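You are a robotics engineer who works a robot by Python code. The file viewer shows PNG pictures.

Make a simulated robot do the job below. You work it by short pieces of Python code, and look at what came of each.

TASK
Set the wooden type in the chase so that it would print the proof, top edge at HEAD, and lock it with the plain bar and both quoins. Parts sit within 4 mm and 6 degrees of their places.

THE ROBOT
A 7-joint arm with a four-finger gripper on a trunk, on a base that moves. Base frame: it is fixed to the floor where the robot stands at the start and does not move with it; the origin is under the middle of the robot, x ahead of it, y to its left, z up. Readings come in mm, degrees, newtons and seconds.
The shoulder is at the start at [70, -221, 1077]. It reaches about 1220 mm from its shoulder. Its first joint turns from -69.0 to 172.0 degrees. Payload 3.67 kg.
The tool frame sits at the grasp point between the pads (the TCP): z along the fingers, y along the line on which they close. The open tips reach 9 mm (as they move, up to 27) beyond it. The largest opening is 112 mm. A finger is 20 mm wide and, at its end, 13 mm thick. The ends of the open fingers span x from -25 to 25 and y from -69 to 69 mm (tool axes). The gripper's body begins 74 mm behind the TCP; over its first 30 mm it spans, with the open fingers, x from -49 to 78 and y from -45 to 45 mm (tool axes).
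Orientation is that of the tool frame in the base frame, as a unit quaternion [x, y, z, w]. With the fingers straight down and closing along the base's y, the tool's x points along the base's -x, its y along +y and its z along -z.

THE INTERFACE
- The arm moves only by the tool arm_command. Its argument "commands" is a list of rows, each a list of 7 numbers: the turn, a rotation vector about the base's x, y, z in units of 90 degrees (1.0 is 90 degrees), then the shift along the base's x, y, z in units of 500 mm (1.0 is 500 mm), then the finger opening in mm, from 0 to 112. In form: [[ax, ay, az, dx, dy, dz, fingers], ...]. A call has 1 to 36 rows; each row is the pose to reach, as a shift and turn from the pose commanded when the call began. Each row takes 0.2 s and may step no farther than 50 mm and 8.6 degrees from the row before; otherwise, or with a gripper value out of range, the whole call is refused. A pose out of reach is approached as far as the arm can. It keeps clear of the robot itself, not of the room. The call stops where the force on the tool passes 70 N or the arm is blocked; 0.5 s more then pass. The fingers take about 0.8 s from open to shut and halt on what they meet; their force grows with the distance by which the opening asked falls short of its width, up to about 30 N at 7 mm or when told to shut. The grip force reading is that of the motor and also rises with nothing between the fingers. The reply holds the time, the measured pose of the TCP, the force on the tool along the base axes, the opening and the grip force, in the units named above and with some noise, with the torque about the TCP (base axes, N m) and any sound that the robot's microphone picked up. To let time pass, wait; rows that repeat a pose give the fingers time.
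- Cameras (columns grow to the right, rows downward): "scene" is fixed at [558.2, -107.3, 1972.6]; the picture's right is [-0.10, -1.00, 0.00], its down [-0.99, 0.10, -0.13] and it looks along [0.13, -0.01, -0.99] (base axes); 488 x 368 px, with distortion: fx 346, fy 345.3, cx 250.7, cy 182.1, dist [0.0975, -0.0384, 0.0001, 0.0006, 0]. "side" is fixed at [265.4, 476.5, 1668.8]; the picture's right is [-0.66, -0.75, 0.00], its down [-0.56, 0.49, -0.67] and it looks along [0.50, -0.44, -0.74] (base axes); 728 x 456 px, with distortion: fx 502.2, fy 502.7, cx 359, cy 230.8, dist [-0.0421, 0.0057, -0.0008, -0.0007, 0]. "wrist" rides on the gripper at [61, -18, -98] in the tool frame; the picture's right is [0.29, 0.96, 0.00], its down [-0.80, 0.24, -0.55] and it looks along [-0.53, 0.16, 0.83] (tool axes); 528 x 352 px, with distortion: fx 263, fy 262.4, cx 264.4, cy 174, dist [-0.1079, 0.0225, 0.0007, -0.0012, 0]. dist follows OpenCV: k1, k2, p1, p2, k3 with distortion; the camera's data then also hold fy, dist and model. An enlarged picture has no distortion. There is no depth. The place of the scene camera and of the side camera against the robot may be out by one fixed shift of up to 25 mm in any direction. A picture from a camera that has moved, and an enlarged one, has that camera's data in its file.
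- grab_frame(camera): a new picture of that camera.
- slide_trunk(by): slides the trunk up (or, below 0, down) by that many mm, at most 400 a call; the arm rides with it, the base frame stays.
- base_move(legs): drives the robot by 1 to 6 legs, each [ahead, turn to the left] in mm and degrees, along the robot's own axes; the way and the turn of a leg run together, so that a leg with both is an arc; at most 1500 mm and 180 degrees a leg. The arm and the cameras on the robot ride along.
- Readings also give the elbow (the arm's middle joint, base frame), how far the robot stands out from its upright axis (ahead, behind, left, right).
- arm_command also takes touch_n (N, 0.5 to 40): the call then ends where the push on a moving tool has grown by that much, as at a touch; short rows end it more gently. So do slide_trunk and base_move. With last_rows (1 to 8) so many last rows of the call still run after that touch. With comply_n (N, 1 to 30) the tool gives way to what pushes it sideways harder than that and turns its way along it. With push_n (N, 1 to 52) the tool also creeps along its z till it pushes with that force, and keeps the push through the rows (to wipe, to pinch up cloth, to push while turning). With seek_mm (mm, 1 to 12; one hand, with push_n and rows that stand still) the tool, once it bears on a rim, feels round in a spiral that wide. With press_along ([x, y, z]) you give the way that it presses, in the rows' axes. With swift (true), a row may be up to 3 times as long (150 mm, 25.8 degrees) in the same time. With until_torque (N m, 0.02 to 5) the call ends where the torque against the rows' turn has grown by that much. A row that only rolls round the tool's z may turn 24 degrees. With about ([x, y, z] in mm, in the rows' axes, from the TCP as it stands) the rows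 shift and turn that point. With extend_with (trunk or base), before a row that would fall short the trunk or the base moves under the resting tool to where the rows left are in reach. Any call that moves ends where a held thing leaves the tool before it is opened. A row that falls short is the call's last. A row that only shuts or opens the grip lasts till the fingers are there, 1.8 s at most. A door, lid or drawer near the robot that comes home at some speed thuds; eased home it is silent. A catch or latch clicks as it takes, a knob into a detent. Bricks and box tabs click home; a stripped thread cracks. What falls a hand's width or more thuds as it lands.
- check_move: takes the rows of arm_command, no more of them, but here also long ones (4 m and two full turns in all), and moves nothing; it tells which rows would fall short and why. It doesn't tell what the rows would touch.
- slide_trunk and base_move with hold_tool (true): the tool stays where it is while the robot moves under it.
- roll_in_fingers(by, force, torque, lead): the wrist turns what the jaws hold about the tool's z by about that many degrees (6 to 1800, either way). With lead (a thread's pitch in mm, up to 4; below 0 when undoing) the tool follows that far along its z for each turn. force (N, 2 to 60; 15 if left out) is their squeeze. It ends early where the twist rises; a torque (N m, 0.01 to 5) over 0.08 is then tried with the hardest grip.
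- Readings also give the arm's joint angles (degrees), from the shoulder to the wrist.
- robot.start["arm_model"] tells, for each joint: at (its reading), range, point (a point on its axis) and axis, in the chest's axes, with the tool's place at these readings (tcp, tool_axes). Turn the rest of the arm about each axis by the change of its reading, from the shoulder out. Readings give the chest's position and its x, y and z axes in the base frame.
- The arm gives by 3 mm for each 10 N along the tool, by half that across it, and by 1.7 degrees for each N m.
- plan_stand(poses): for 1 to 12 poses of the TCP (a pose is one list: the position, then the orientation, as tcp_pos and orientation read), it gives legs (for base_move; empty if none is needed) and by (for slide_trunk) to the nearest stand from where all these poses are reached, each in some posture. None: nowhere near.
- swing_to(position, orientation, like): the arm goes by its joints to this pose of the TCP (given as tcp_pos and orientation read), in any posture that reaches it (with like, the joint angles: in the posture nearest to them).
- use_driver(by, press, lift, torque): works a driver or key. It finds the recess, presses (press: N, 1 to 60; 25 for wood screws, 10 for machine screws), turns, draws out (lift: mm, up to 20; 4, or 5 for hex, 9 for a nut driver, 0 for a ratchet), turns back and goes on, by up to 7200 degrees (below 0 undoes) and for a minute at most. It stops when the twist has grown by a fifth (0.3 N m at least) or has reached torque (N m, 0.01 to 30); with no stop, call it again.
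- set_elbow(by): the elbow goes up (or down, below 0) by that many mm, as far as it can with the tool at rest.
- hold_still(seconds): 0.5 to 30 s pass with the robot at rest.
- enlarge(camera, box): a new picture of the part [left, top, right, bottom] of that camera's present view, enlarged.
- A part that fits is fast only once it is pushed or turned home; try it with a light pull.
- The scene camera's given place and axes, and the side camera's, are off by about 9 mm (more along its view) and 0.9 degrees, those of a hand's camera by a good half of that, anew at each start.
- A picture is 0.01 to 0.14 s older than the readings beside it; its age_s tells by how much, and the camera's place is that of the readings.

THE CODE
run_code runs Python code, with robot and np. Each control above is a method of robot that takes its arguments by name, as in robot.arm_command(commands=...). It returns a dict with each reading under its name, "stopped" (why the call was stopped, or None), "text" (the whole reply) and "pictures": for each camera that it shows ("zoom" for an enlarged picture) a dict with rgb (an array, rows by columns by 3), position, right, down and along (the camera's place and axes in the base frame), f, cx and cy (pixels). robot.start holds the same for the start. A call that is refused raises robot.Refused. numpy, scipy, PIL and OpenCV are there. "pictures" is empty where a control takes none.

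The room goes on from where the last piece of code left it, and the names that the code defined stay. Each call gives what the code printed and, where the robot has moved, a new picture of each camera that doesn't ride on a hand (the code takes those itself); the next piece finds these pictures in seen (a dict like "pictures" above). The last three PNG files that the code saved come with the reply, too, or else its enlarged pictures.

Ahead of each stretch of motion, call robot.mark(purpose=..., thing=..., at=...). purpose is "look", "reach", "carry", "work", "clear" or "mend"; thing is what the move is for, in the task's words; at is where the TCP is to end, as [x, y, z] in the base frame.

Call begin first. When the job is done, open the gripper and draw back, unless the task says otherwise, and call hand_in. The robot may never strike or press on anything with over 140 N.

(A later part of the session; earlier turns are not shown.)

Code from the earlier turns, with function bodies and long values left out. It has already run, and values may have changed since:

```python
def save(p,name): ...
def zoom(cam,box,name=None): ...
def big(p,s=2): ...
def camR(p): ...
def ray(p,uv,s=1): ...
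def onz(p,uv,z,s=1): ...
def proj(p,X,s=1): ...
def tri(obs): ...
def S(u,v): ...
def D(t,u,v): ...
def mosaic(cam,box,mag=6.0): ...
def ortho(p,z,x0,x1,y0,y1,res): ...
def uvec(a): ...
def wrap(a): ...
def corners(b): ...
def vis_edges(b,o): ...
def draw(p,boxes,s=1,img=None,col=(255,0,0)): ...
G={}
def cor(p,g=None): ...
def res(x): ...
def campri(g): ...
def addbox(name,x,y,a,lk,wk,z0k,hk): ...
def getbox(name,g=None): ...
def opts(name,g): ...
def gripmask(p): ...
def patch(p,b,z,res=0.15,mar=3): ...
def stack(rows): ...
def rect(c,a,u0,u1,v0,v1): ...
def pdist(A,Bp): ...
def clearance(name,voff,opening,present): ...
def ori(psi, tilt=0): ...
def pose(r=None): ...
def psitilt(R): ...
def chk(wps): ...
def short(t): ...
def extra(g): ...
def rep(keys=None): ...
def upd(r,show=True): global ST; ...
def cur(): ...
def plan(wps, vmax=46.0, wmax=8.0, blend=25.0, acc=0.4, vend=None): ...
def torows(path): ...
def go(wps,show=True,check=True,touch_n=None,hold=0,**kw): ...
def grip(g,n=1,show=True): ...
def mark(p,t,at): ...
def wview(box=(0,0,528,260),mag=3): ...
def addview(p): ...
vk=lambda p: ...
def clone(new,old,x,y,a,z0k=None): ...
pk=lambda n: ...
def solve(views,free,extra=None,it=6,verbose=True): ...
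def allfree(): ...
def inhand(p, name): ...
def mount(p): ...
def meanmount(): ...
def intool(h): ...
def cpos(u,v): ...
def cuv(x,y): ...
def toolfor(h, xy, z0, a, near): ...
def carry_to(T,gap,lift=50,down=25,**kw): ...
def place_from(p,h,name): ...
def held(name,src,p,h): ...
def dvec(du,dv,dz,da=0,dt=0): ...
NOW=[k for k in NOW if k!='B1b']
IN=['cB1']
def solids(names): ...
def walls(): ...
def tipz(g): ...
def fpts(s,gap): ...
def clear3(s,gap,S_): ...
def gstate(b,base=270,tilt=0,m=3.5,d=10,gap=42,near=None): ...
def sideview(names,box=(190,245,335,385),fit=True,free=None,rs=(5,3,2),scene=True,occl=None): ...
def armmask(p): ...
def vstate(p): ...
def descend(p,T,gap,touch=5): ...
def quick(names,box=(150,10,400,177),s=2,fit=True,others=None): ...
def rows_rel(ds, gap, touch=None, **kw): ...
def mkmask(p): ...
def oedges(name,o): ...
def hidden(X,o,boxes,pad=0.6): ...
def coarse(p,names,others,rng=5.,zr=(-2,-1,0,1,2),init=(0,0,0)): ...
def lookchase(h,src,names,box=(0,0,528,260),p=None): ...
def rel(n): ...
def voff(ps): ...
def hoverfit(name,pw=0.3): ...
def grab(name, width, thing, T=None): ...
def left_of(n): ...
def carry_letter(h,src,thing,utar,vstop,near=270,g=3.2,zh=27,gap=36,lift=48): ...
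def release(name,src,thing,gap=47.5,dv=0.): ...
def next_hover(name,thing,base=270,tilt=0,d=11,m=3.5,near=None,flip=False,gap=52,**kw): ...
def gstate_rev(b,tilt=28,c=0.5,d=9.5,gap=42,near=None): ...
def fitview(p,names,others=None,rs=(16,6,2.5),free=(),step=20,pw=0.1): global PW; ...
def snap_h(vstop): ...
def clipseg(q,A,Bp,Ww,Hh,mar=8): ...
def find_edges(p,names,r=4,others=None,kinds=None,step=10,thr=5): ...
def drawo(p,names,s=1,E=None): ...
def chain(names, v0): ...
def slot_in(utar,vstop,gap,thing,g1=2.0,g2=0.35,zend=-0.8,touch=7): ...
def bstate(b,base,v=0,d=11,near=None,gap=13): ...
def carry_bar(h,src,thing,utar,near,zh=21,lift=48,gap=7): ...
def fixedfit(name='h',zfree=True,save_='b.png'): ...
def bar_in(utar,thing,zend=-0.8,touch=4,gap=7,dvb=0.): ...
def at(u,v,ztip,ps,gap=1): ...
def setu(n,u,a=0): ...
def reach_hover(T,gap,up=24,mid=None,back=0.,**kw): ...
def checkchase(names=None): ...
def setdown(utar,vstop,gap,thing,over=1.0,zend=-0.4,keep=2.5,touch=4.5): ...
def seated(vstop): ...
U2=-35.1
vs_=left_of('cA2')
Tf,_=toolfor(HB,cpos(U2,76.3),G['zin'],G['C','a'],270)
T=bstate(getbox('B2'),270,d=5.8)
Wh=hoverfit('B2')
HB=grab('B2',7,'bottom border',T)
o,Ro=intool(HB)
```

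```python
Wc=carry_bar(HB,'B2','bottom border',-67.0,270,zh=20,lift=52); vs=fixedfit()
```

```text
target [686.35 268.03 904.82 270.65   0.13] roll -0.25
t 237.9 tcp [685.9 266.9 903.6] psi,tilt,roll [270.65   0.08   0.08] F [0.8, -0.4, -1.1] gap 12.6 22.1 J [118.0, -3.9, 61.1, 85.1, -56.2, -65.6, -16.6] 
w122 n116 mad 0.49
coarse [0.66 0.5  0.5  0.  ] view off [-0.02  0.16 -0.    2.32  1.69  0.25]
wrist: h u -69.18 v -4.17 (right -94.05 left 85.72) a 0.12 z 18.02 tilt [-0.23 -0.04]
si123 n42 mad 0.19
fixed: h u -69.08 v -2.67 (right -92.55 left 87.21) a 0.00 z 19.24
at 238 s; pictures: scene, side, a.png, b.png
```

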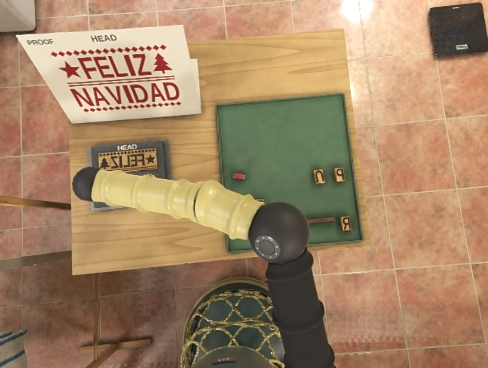

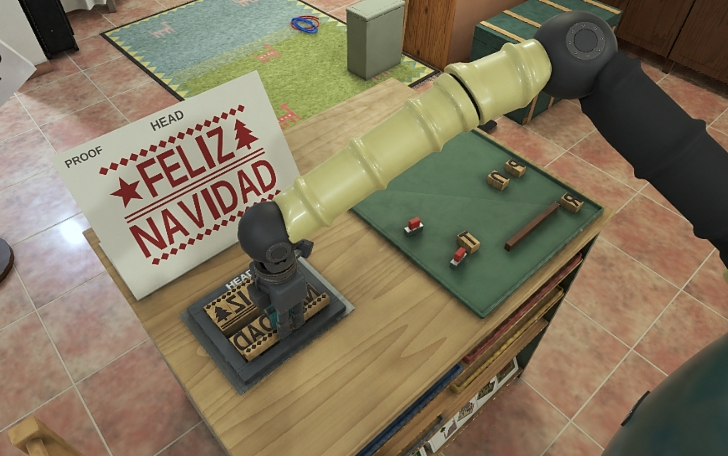

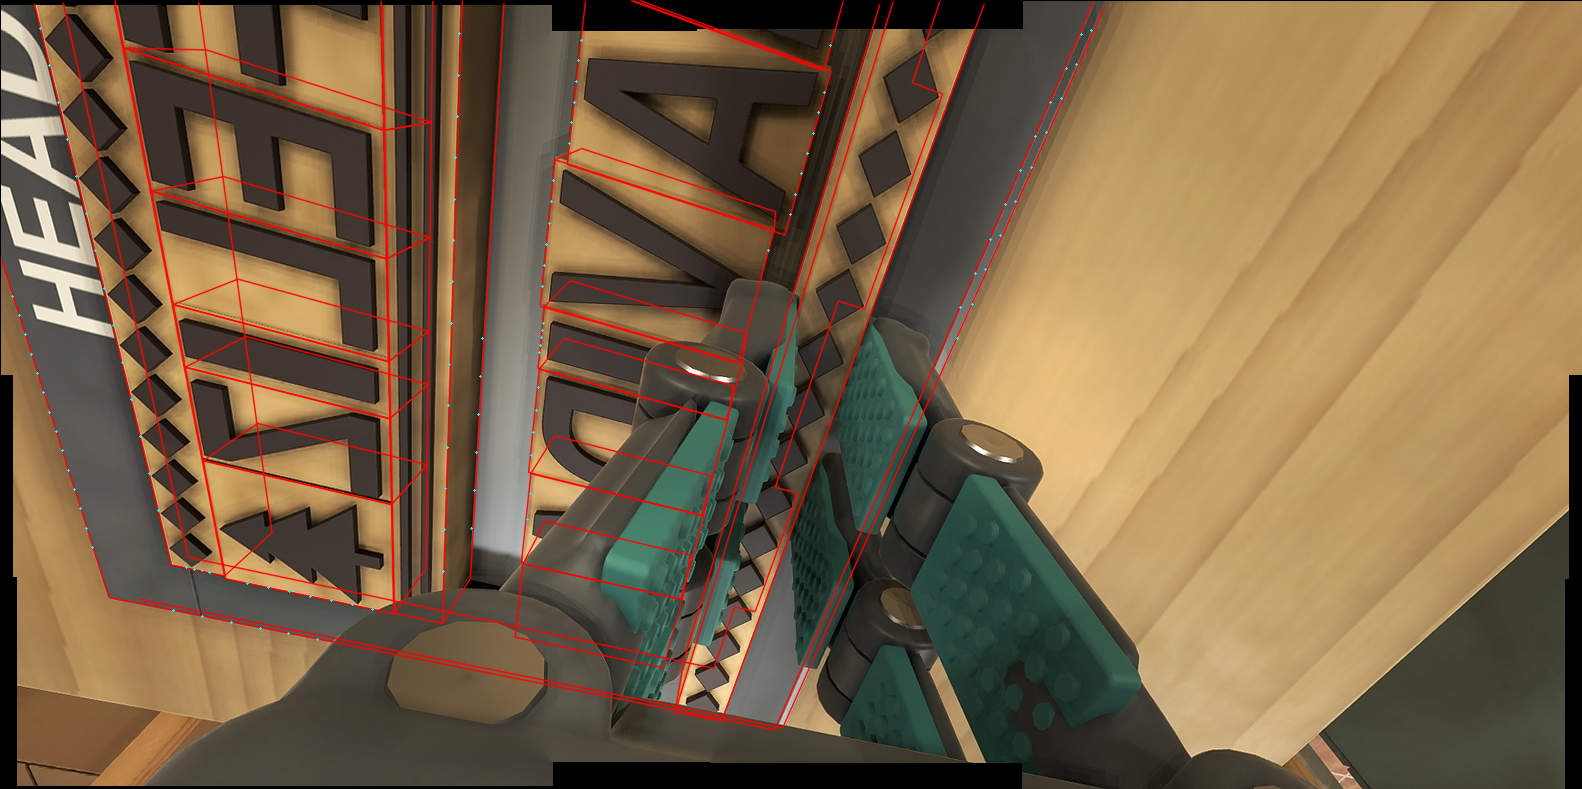

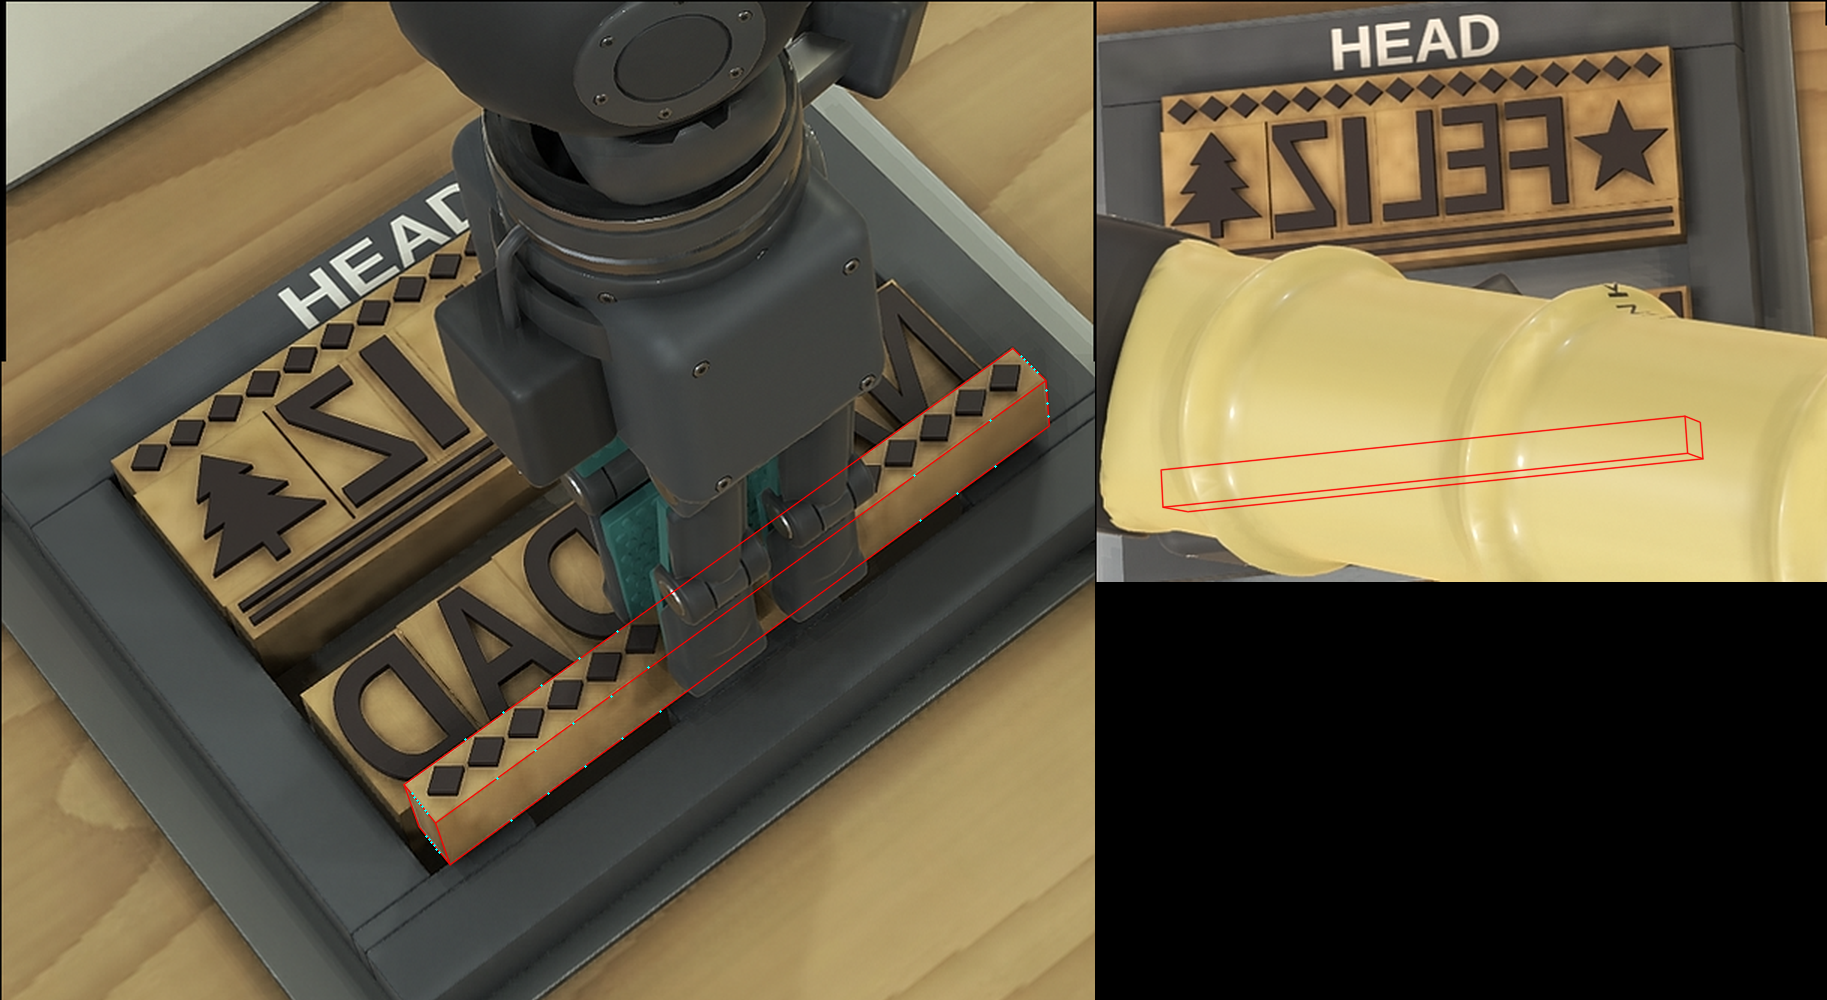

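```python
mark('carry','bottom border',cur()+dvec(4.4,3.3,-1.8))
rows_rel([(2.4,2.0,-0.7),(4.4,3.3,-1.8)],7,4); Wc=lookchase(HB,'B2',['C']+IN); vs=fixedfit()
```

```text
t 238.7 tcp [689.1 270.2 900.7] psi,tilt,roll [270.65   0.08   0.08] F [-0.4, -0.1, -0.7] gap 12.6 22.9 J [117.7, -4.4, 61.1, 84.1, -56.0, -65.8, -17.1] 
w125 n126 mad 0.61
coarse [0.67 2.   0.   0.  ] view off [0.04 0.2  0.03 3.37 0.94 0.38]
wrist: h u -64.73 v -0.15 (right -90.03 left 89.74) a 0.09 z 15.95 tilt [-0.15 -0.12]
si126 n39 mad 0.12
fixed: h u -64.82 v 0.67 (right -89.21 left 90.55) a 0.05 z 17.43
at 239 s; pictures: scene, side, a.png, b.png
```

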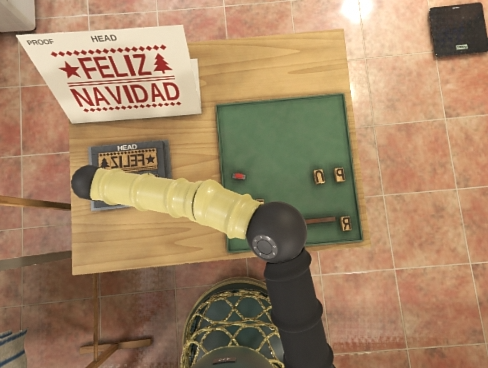

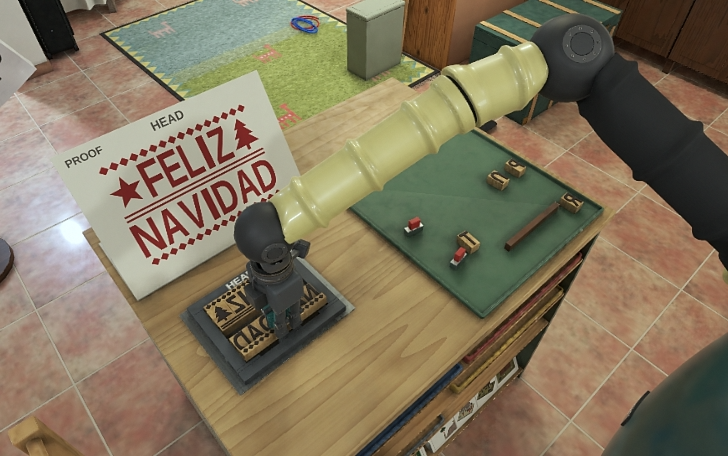

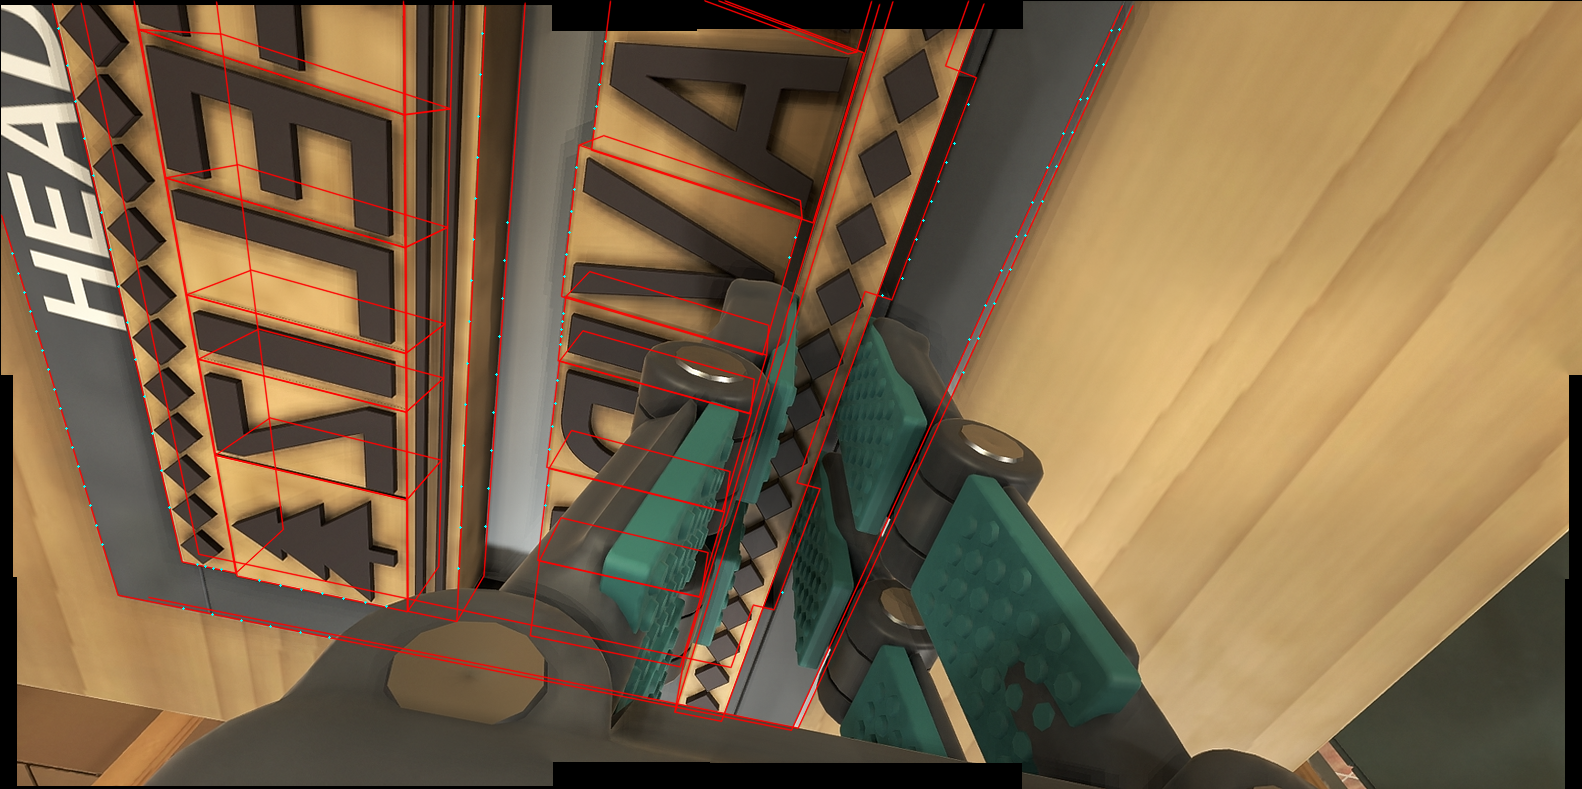

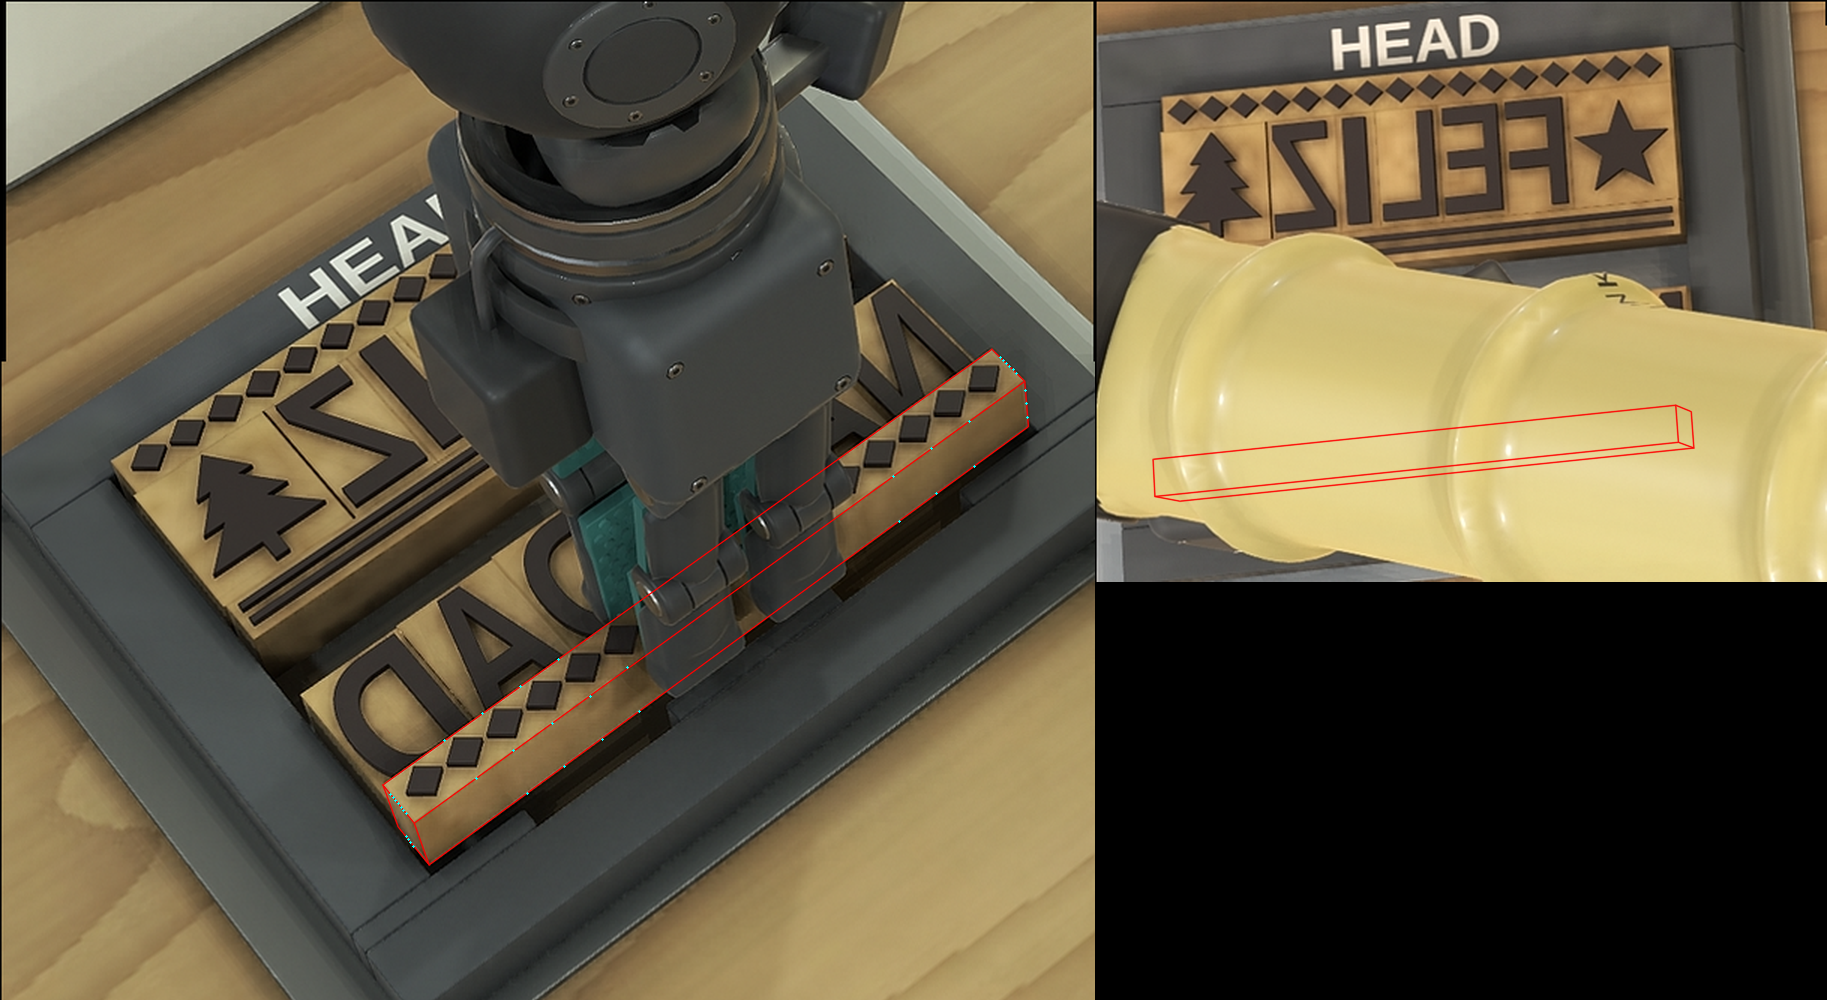

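```python
ds=[(0.3,-0.1,-2),(0.8,-0.1,-4),(2.5,-0.1,-5.3),(6,-0.1,-5.5),(10,-0.1,-5.5),(14,-0.1,-5.5),(17,-0.1,-5.5),(19,-0.1,-5.5),(20.3,-0.1,-5.5),(21.2,-0.1,-5.5),(22,-0.1,-5.5)]
mark('work','line NAVIDAD and bottom border',cur()+dvec(*ds[-1]))
r=rows_rel(ds,7,3.5)
L2=['cN','cA1','cV','cI2','cD1','cA2','cD2']
for n in L2: setu(n,-16.8)
Wc=lookchase(HB,'B2',['C']+IN); vs=fixedfit()
```

```text
t 241.6 tcp [709.5 270.7 896.1] psi,tilt,roll [270.65   0.08   0.24] F [-1.2, 0.4, -0.4] gap 12.6 21.9 J [116.5, -5.0, 60.4, 80.8, -55.6, -66.4, -19.4] STOP: stopped in row 11: the force on the tool changed by as much as was asked; the commanded pose now lies on the row's line, as far along as the tool got
w128 n73 mad 0.14
coarse [ 0.88  0.5   0.5  -1.  ] view off [-0.04 -0.06 -0.04  3.2   1.91 -0.82]
wrist: h u -43.64 v 0.49 (right -89.39 left 90.38) a 0.08 z 11.24 tilt [-0.41 -0.02]
si129 n37 mad 0.10
fixed: h u -43.65 v 1.35 (right -88.53 left 91.24) a -0.03 z 12.40
at 242 s; pictures: scene, side, a.png, b.png
```

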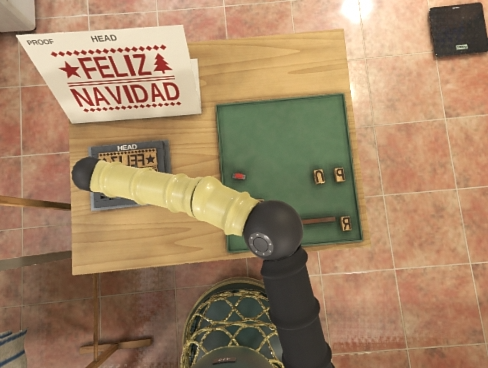

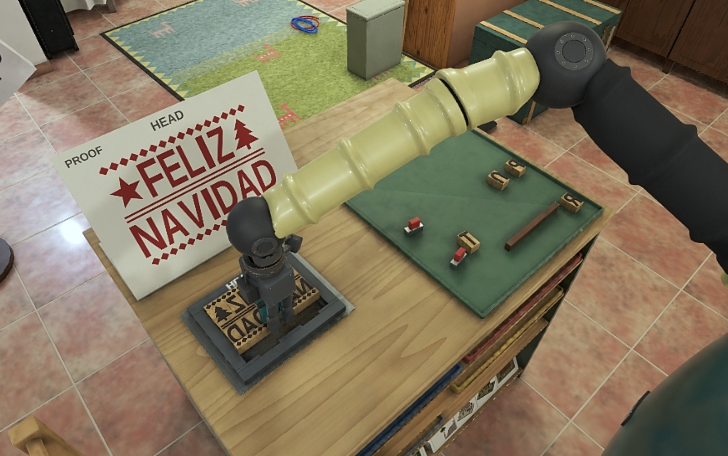

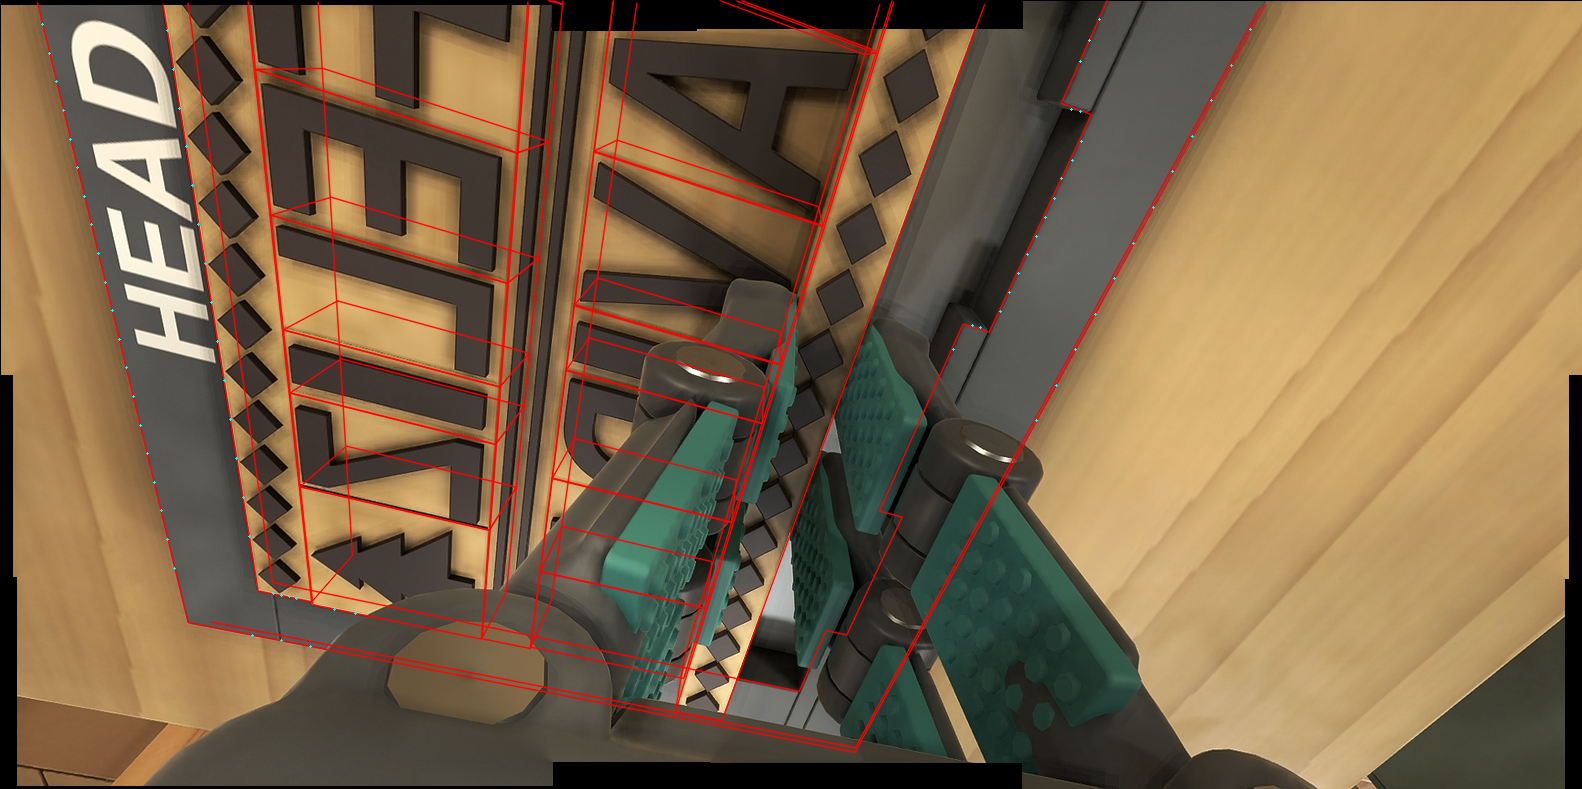

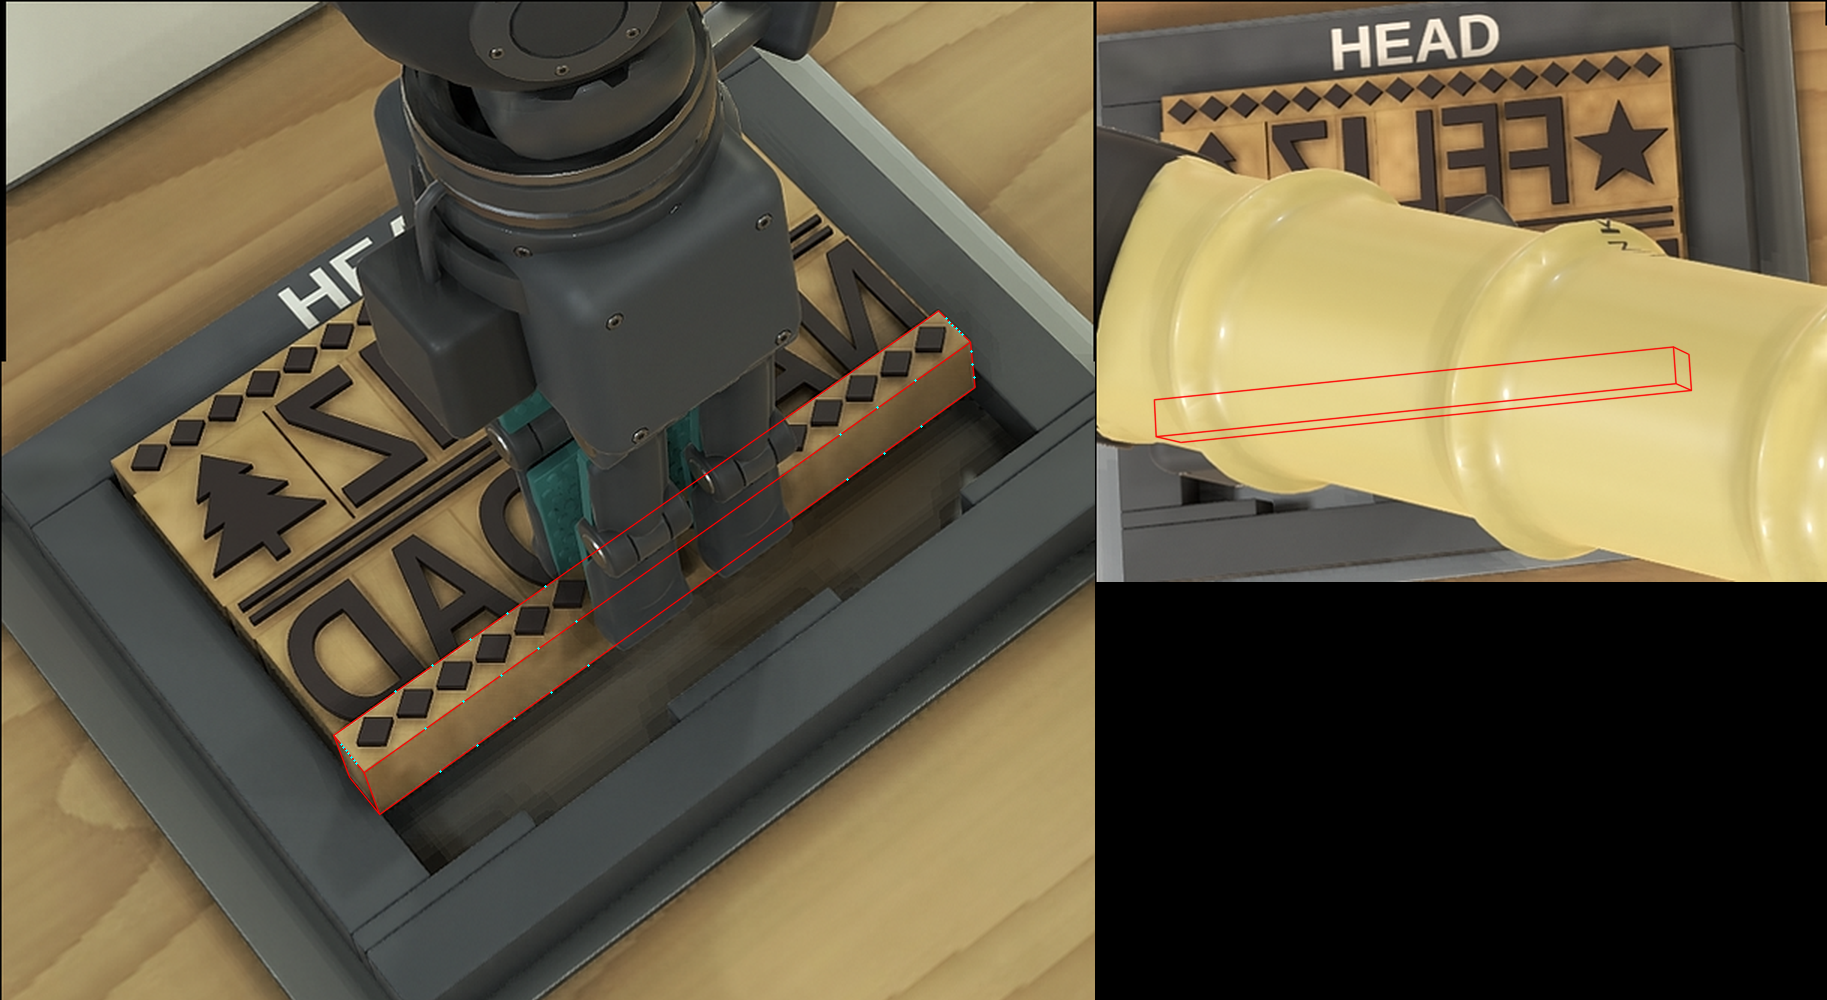

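```python
mark('carry','bottom border',cur()+dvec(-0.2,-0.3,-2.3))
r=rows_rel([(-0.2,-0.3,-1.3),(-0.2,-0.3,-2.3)],7,3.5)
if not r['stopped']:
    mark('clear','bottom border',cur()); grip(17)
    b=getbox('h'); clone('cB2','B2',b['x'],b['y'],b['a'],'zin'); IN.append('cB2')
    vs=checkchase(['cB2']); Wc=lookchase(None,'B2',['C']+IN)
```

```text
t 242.3 tcp [711.7 270.7 893.9] psi,tilt,roll [270.65   0.08   0.24] F [-0.9, -0.2, 0.0] gap 12.6 22.5 J [116.4, -5.0, 60.3, 80.9, -55.7, -66.3, -19.4] 
t 243.1 tcp [712.  270.6 893.6] psi,tilt,roll [270.65   0.08  -0.08] F [-0.4, 0.7, 0.0] gap 17.5 0.0 J [116.5, -5.1, 60.2, 80.9, -55.8, -66.1, -19.3]  ('mean force', [-0.58, 0.01, 0.01])
si131 n30 mad 0.05
cB2 u -44.44 v 1.11 (right -88.77 left 90.99) a 0.04 z 0.00
w133 n81 mad 0.26
coarse [0.84 0.   0.5  0.  ] view off [0.03 0.05 0.01 2.17 1.44 0.5 ]
at 243 s; pictures: scene, side, b.png, a.png
```

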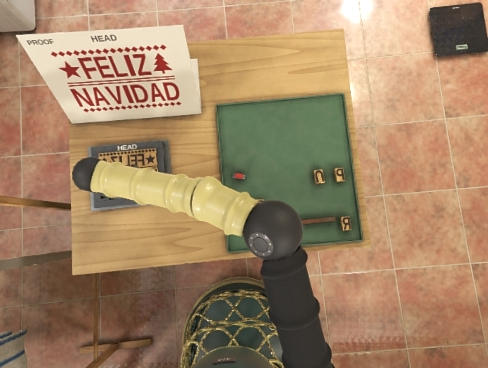

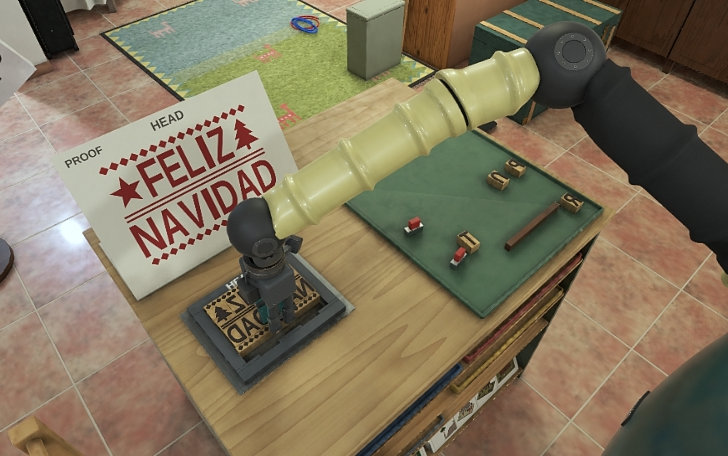

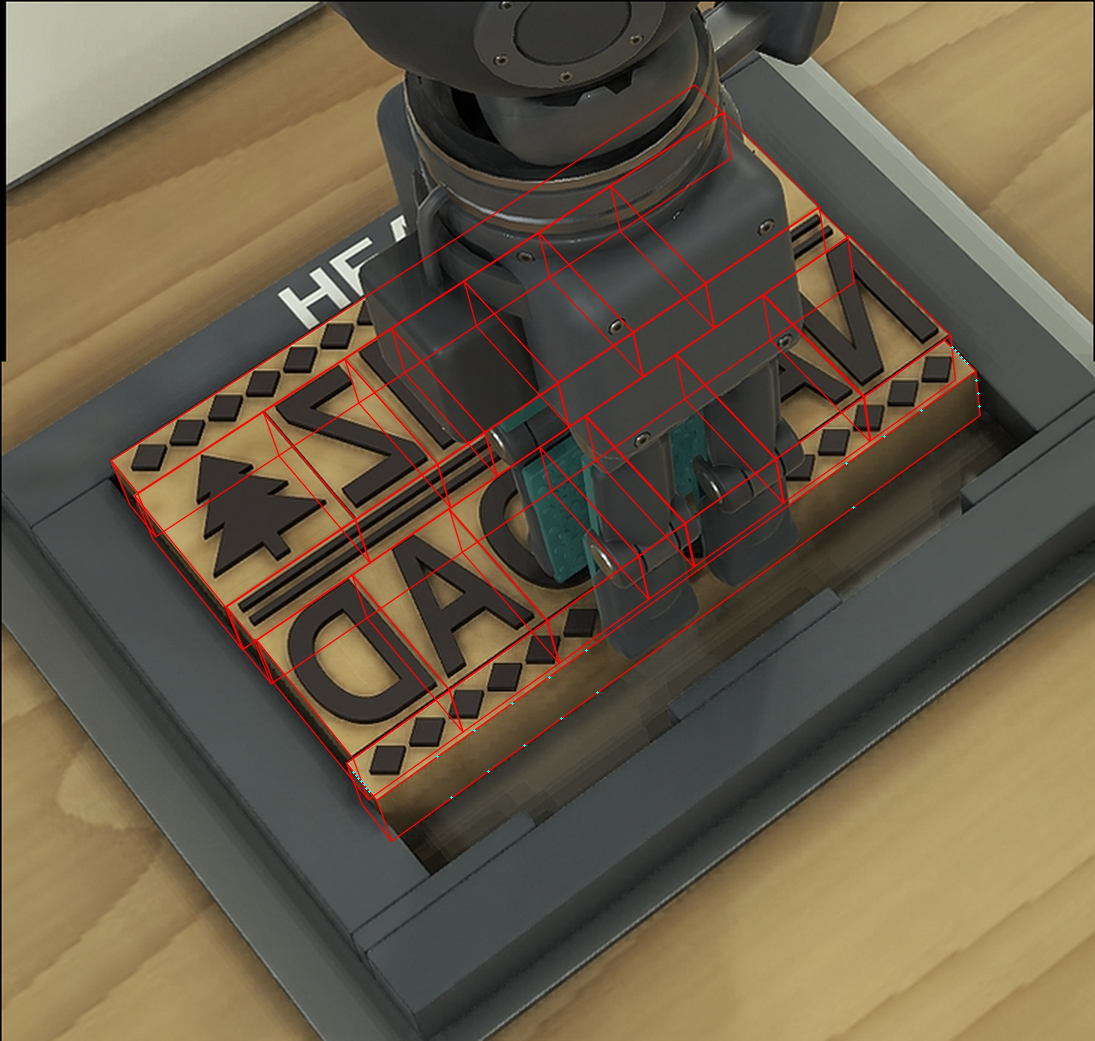

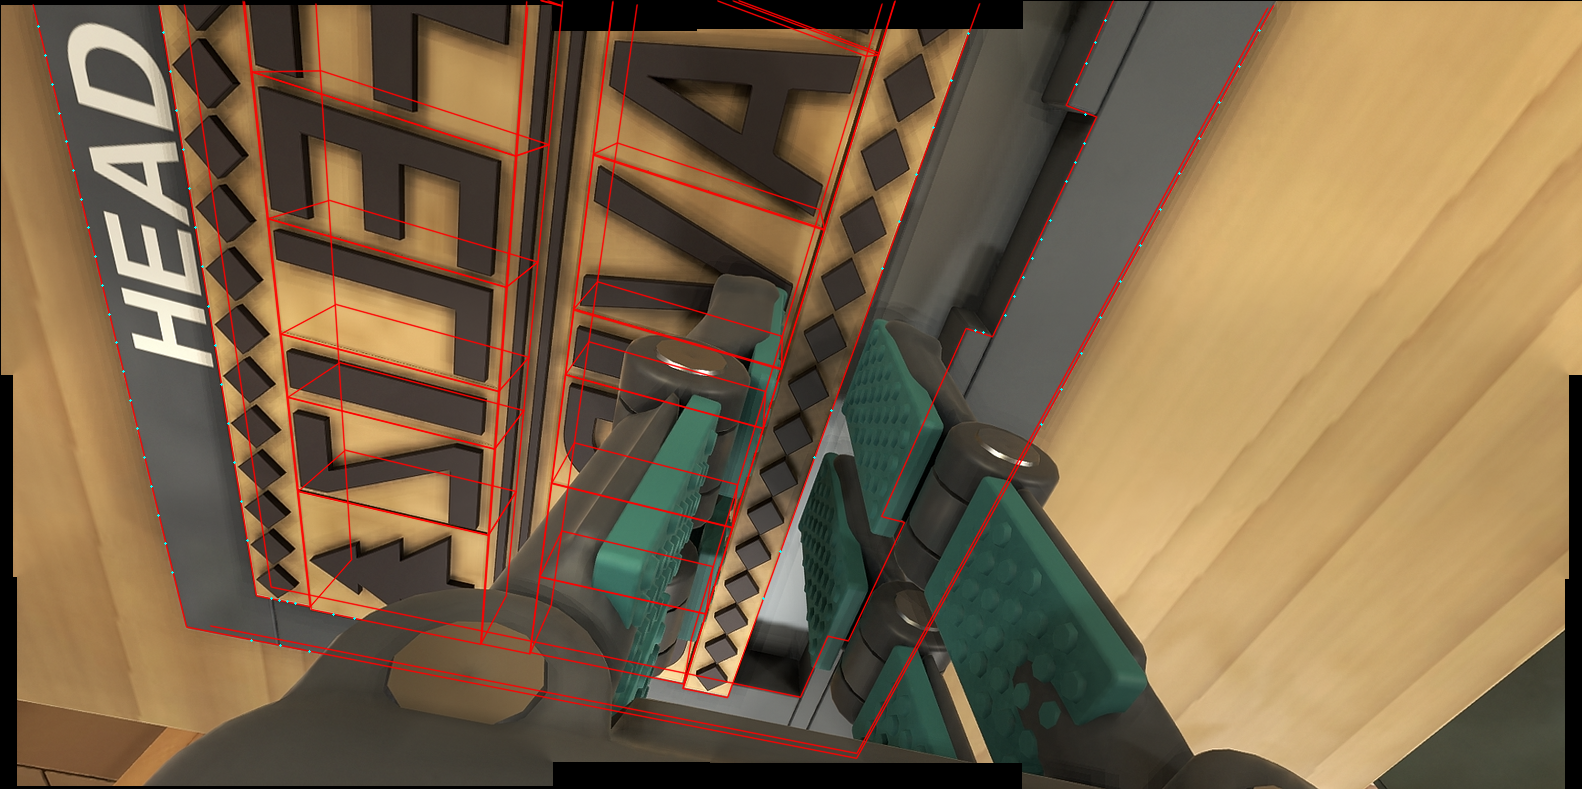

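```python
T=bstate(getbox('bar'),270,d=5.4); print(T,clear3(T,24,solids([k for k in NOW if k!='bar'])))
mark('reach','plain bar',T); reach_hover(T-voff(T[3]),24); Wh=hoverfit('bar'); vs=checkchase(['cB2'])
```

```text
[ 550.66 -279.93  883.89  270.5     0.  ] [('R', 83.2), ('U', 94.2)]
t 246.7 tcp [ 547.3 -281.8  907.2] psi,tilt,roll [270.32   0.08  -0.08] F [-0.5, 0.9, 0.3] gap 23.1 0.2 J [142.0, 56.9, 35.8, 130.9, -74.5, -68.4, -32.3] 
w134 n36 mad 0.80
coarse [ 0.71  0.5   1.   -1.  ] view off [ 0.    0.05 -0.26  3.48  1.    0.66] points on bar 24
si135 n44 mad 0.13; sc136 n38 mad 0.20
cB2 u -44.43 v 1.01 (right -88.87 left 90.90) a 0.04 z 0.00
at 247 s; pictures: scene, side, a.png, b.png
```

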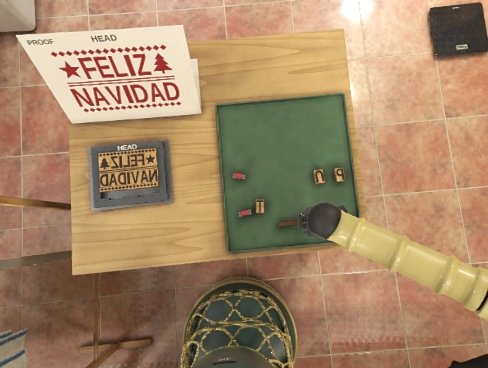

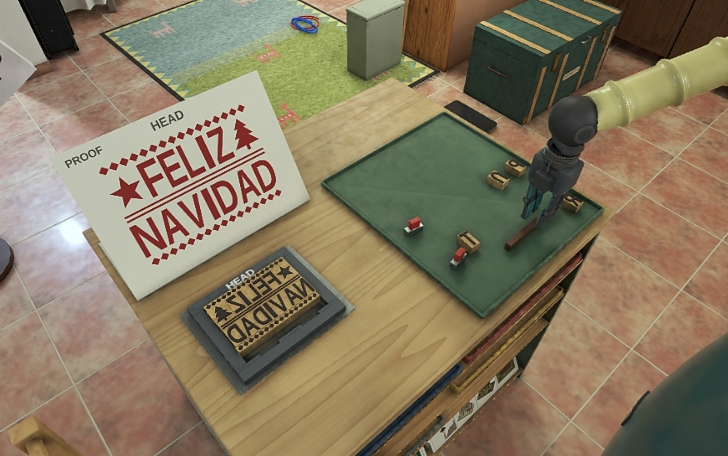

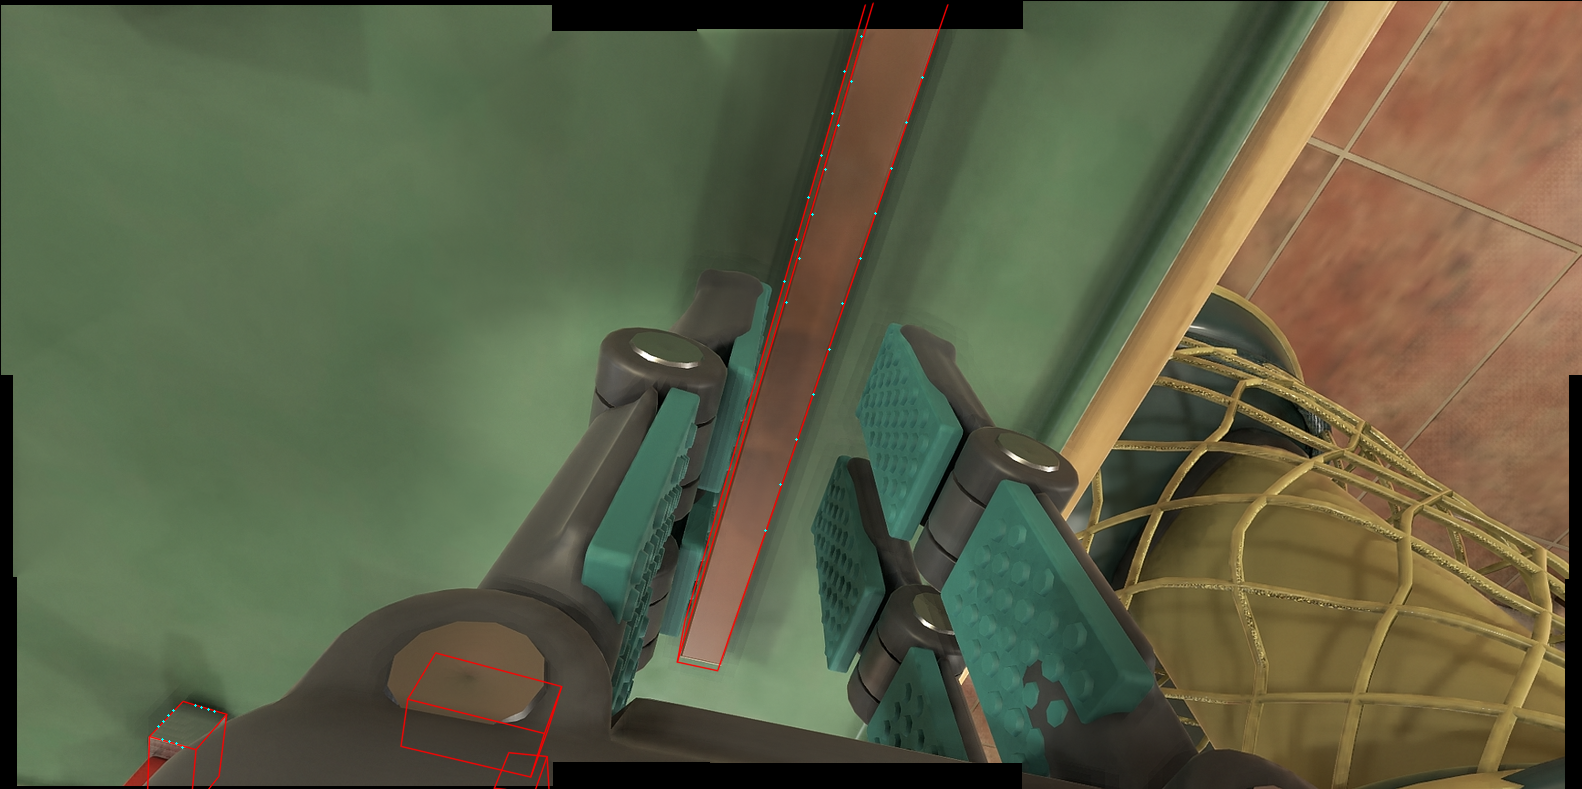

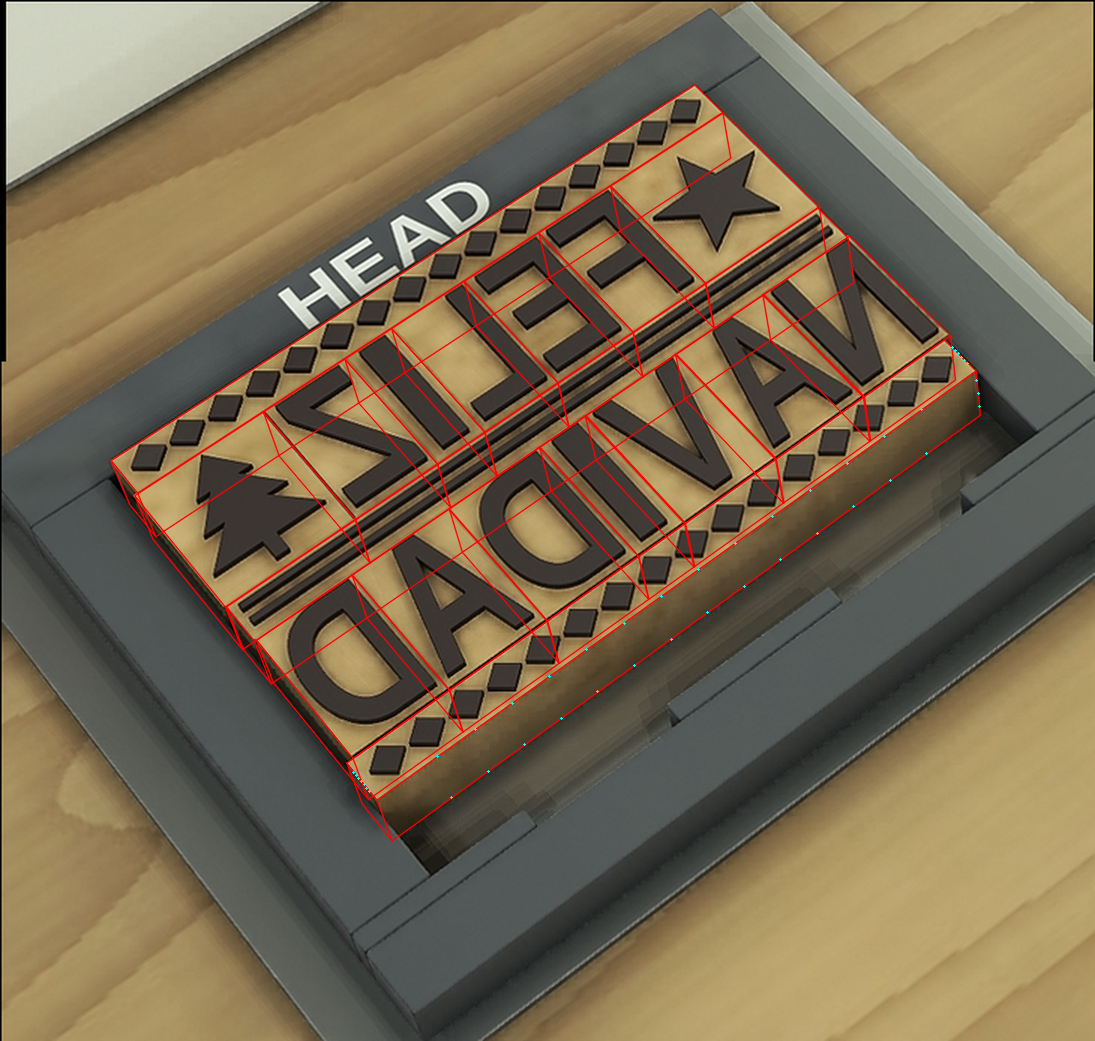

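```python
mark('reach','plain bar',T); descend(Wh,T,24)
try:
    HB=grab('bar',7,'plain bar',T)
    o,Ro=intool(HB); print('grip depth',tipz(13)-(o[2]-18.2))
except Exception as e:
    import traceback; traceback.print_exc()
```

```text
delta [  1.23   4.75 -23.54  -0.11   0.06]
t 248.4 tcp [ 548.6 -277.5  884.7] psi,tilt,roll [270.32   0.08  -0.08] F [-0.9, -0.9, 0.1] gap 23.1 0.1 J [139.3, 56.1, 35.8, 131.1, -76.7, -66.4, -30.7] 
w137 n30 mad 0.55
before closing: points 30 off [ 0.13  1.5   2.69 -0.03 -0.02]
t 249.2 tcp [ 546.2 -277.   885.1] psi,tilt,roll [270.32   0.08  -0.08] F [-0.5, 0.5, 1.0] gap 12.7 22.3 J [139.3, 56.0, 35.8, 131.1, -76.7, -66.3, -30.6]  ('mean force', [0.02, -0.01, 0.59])
w138 n17 mad 1.23
moved [-3.23 -0.02 -0.04] in tool [ 1.9   1.15 40.12]
grip depth 4.730674952648865
at 249 s; pictures: scene, side, c.png
```

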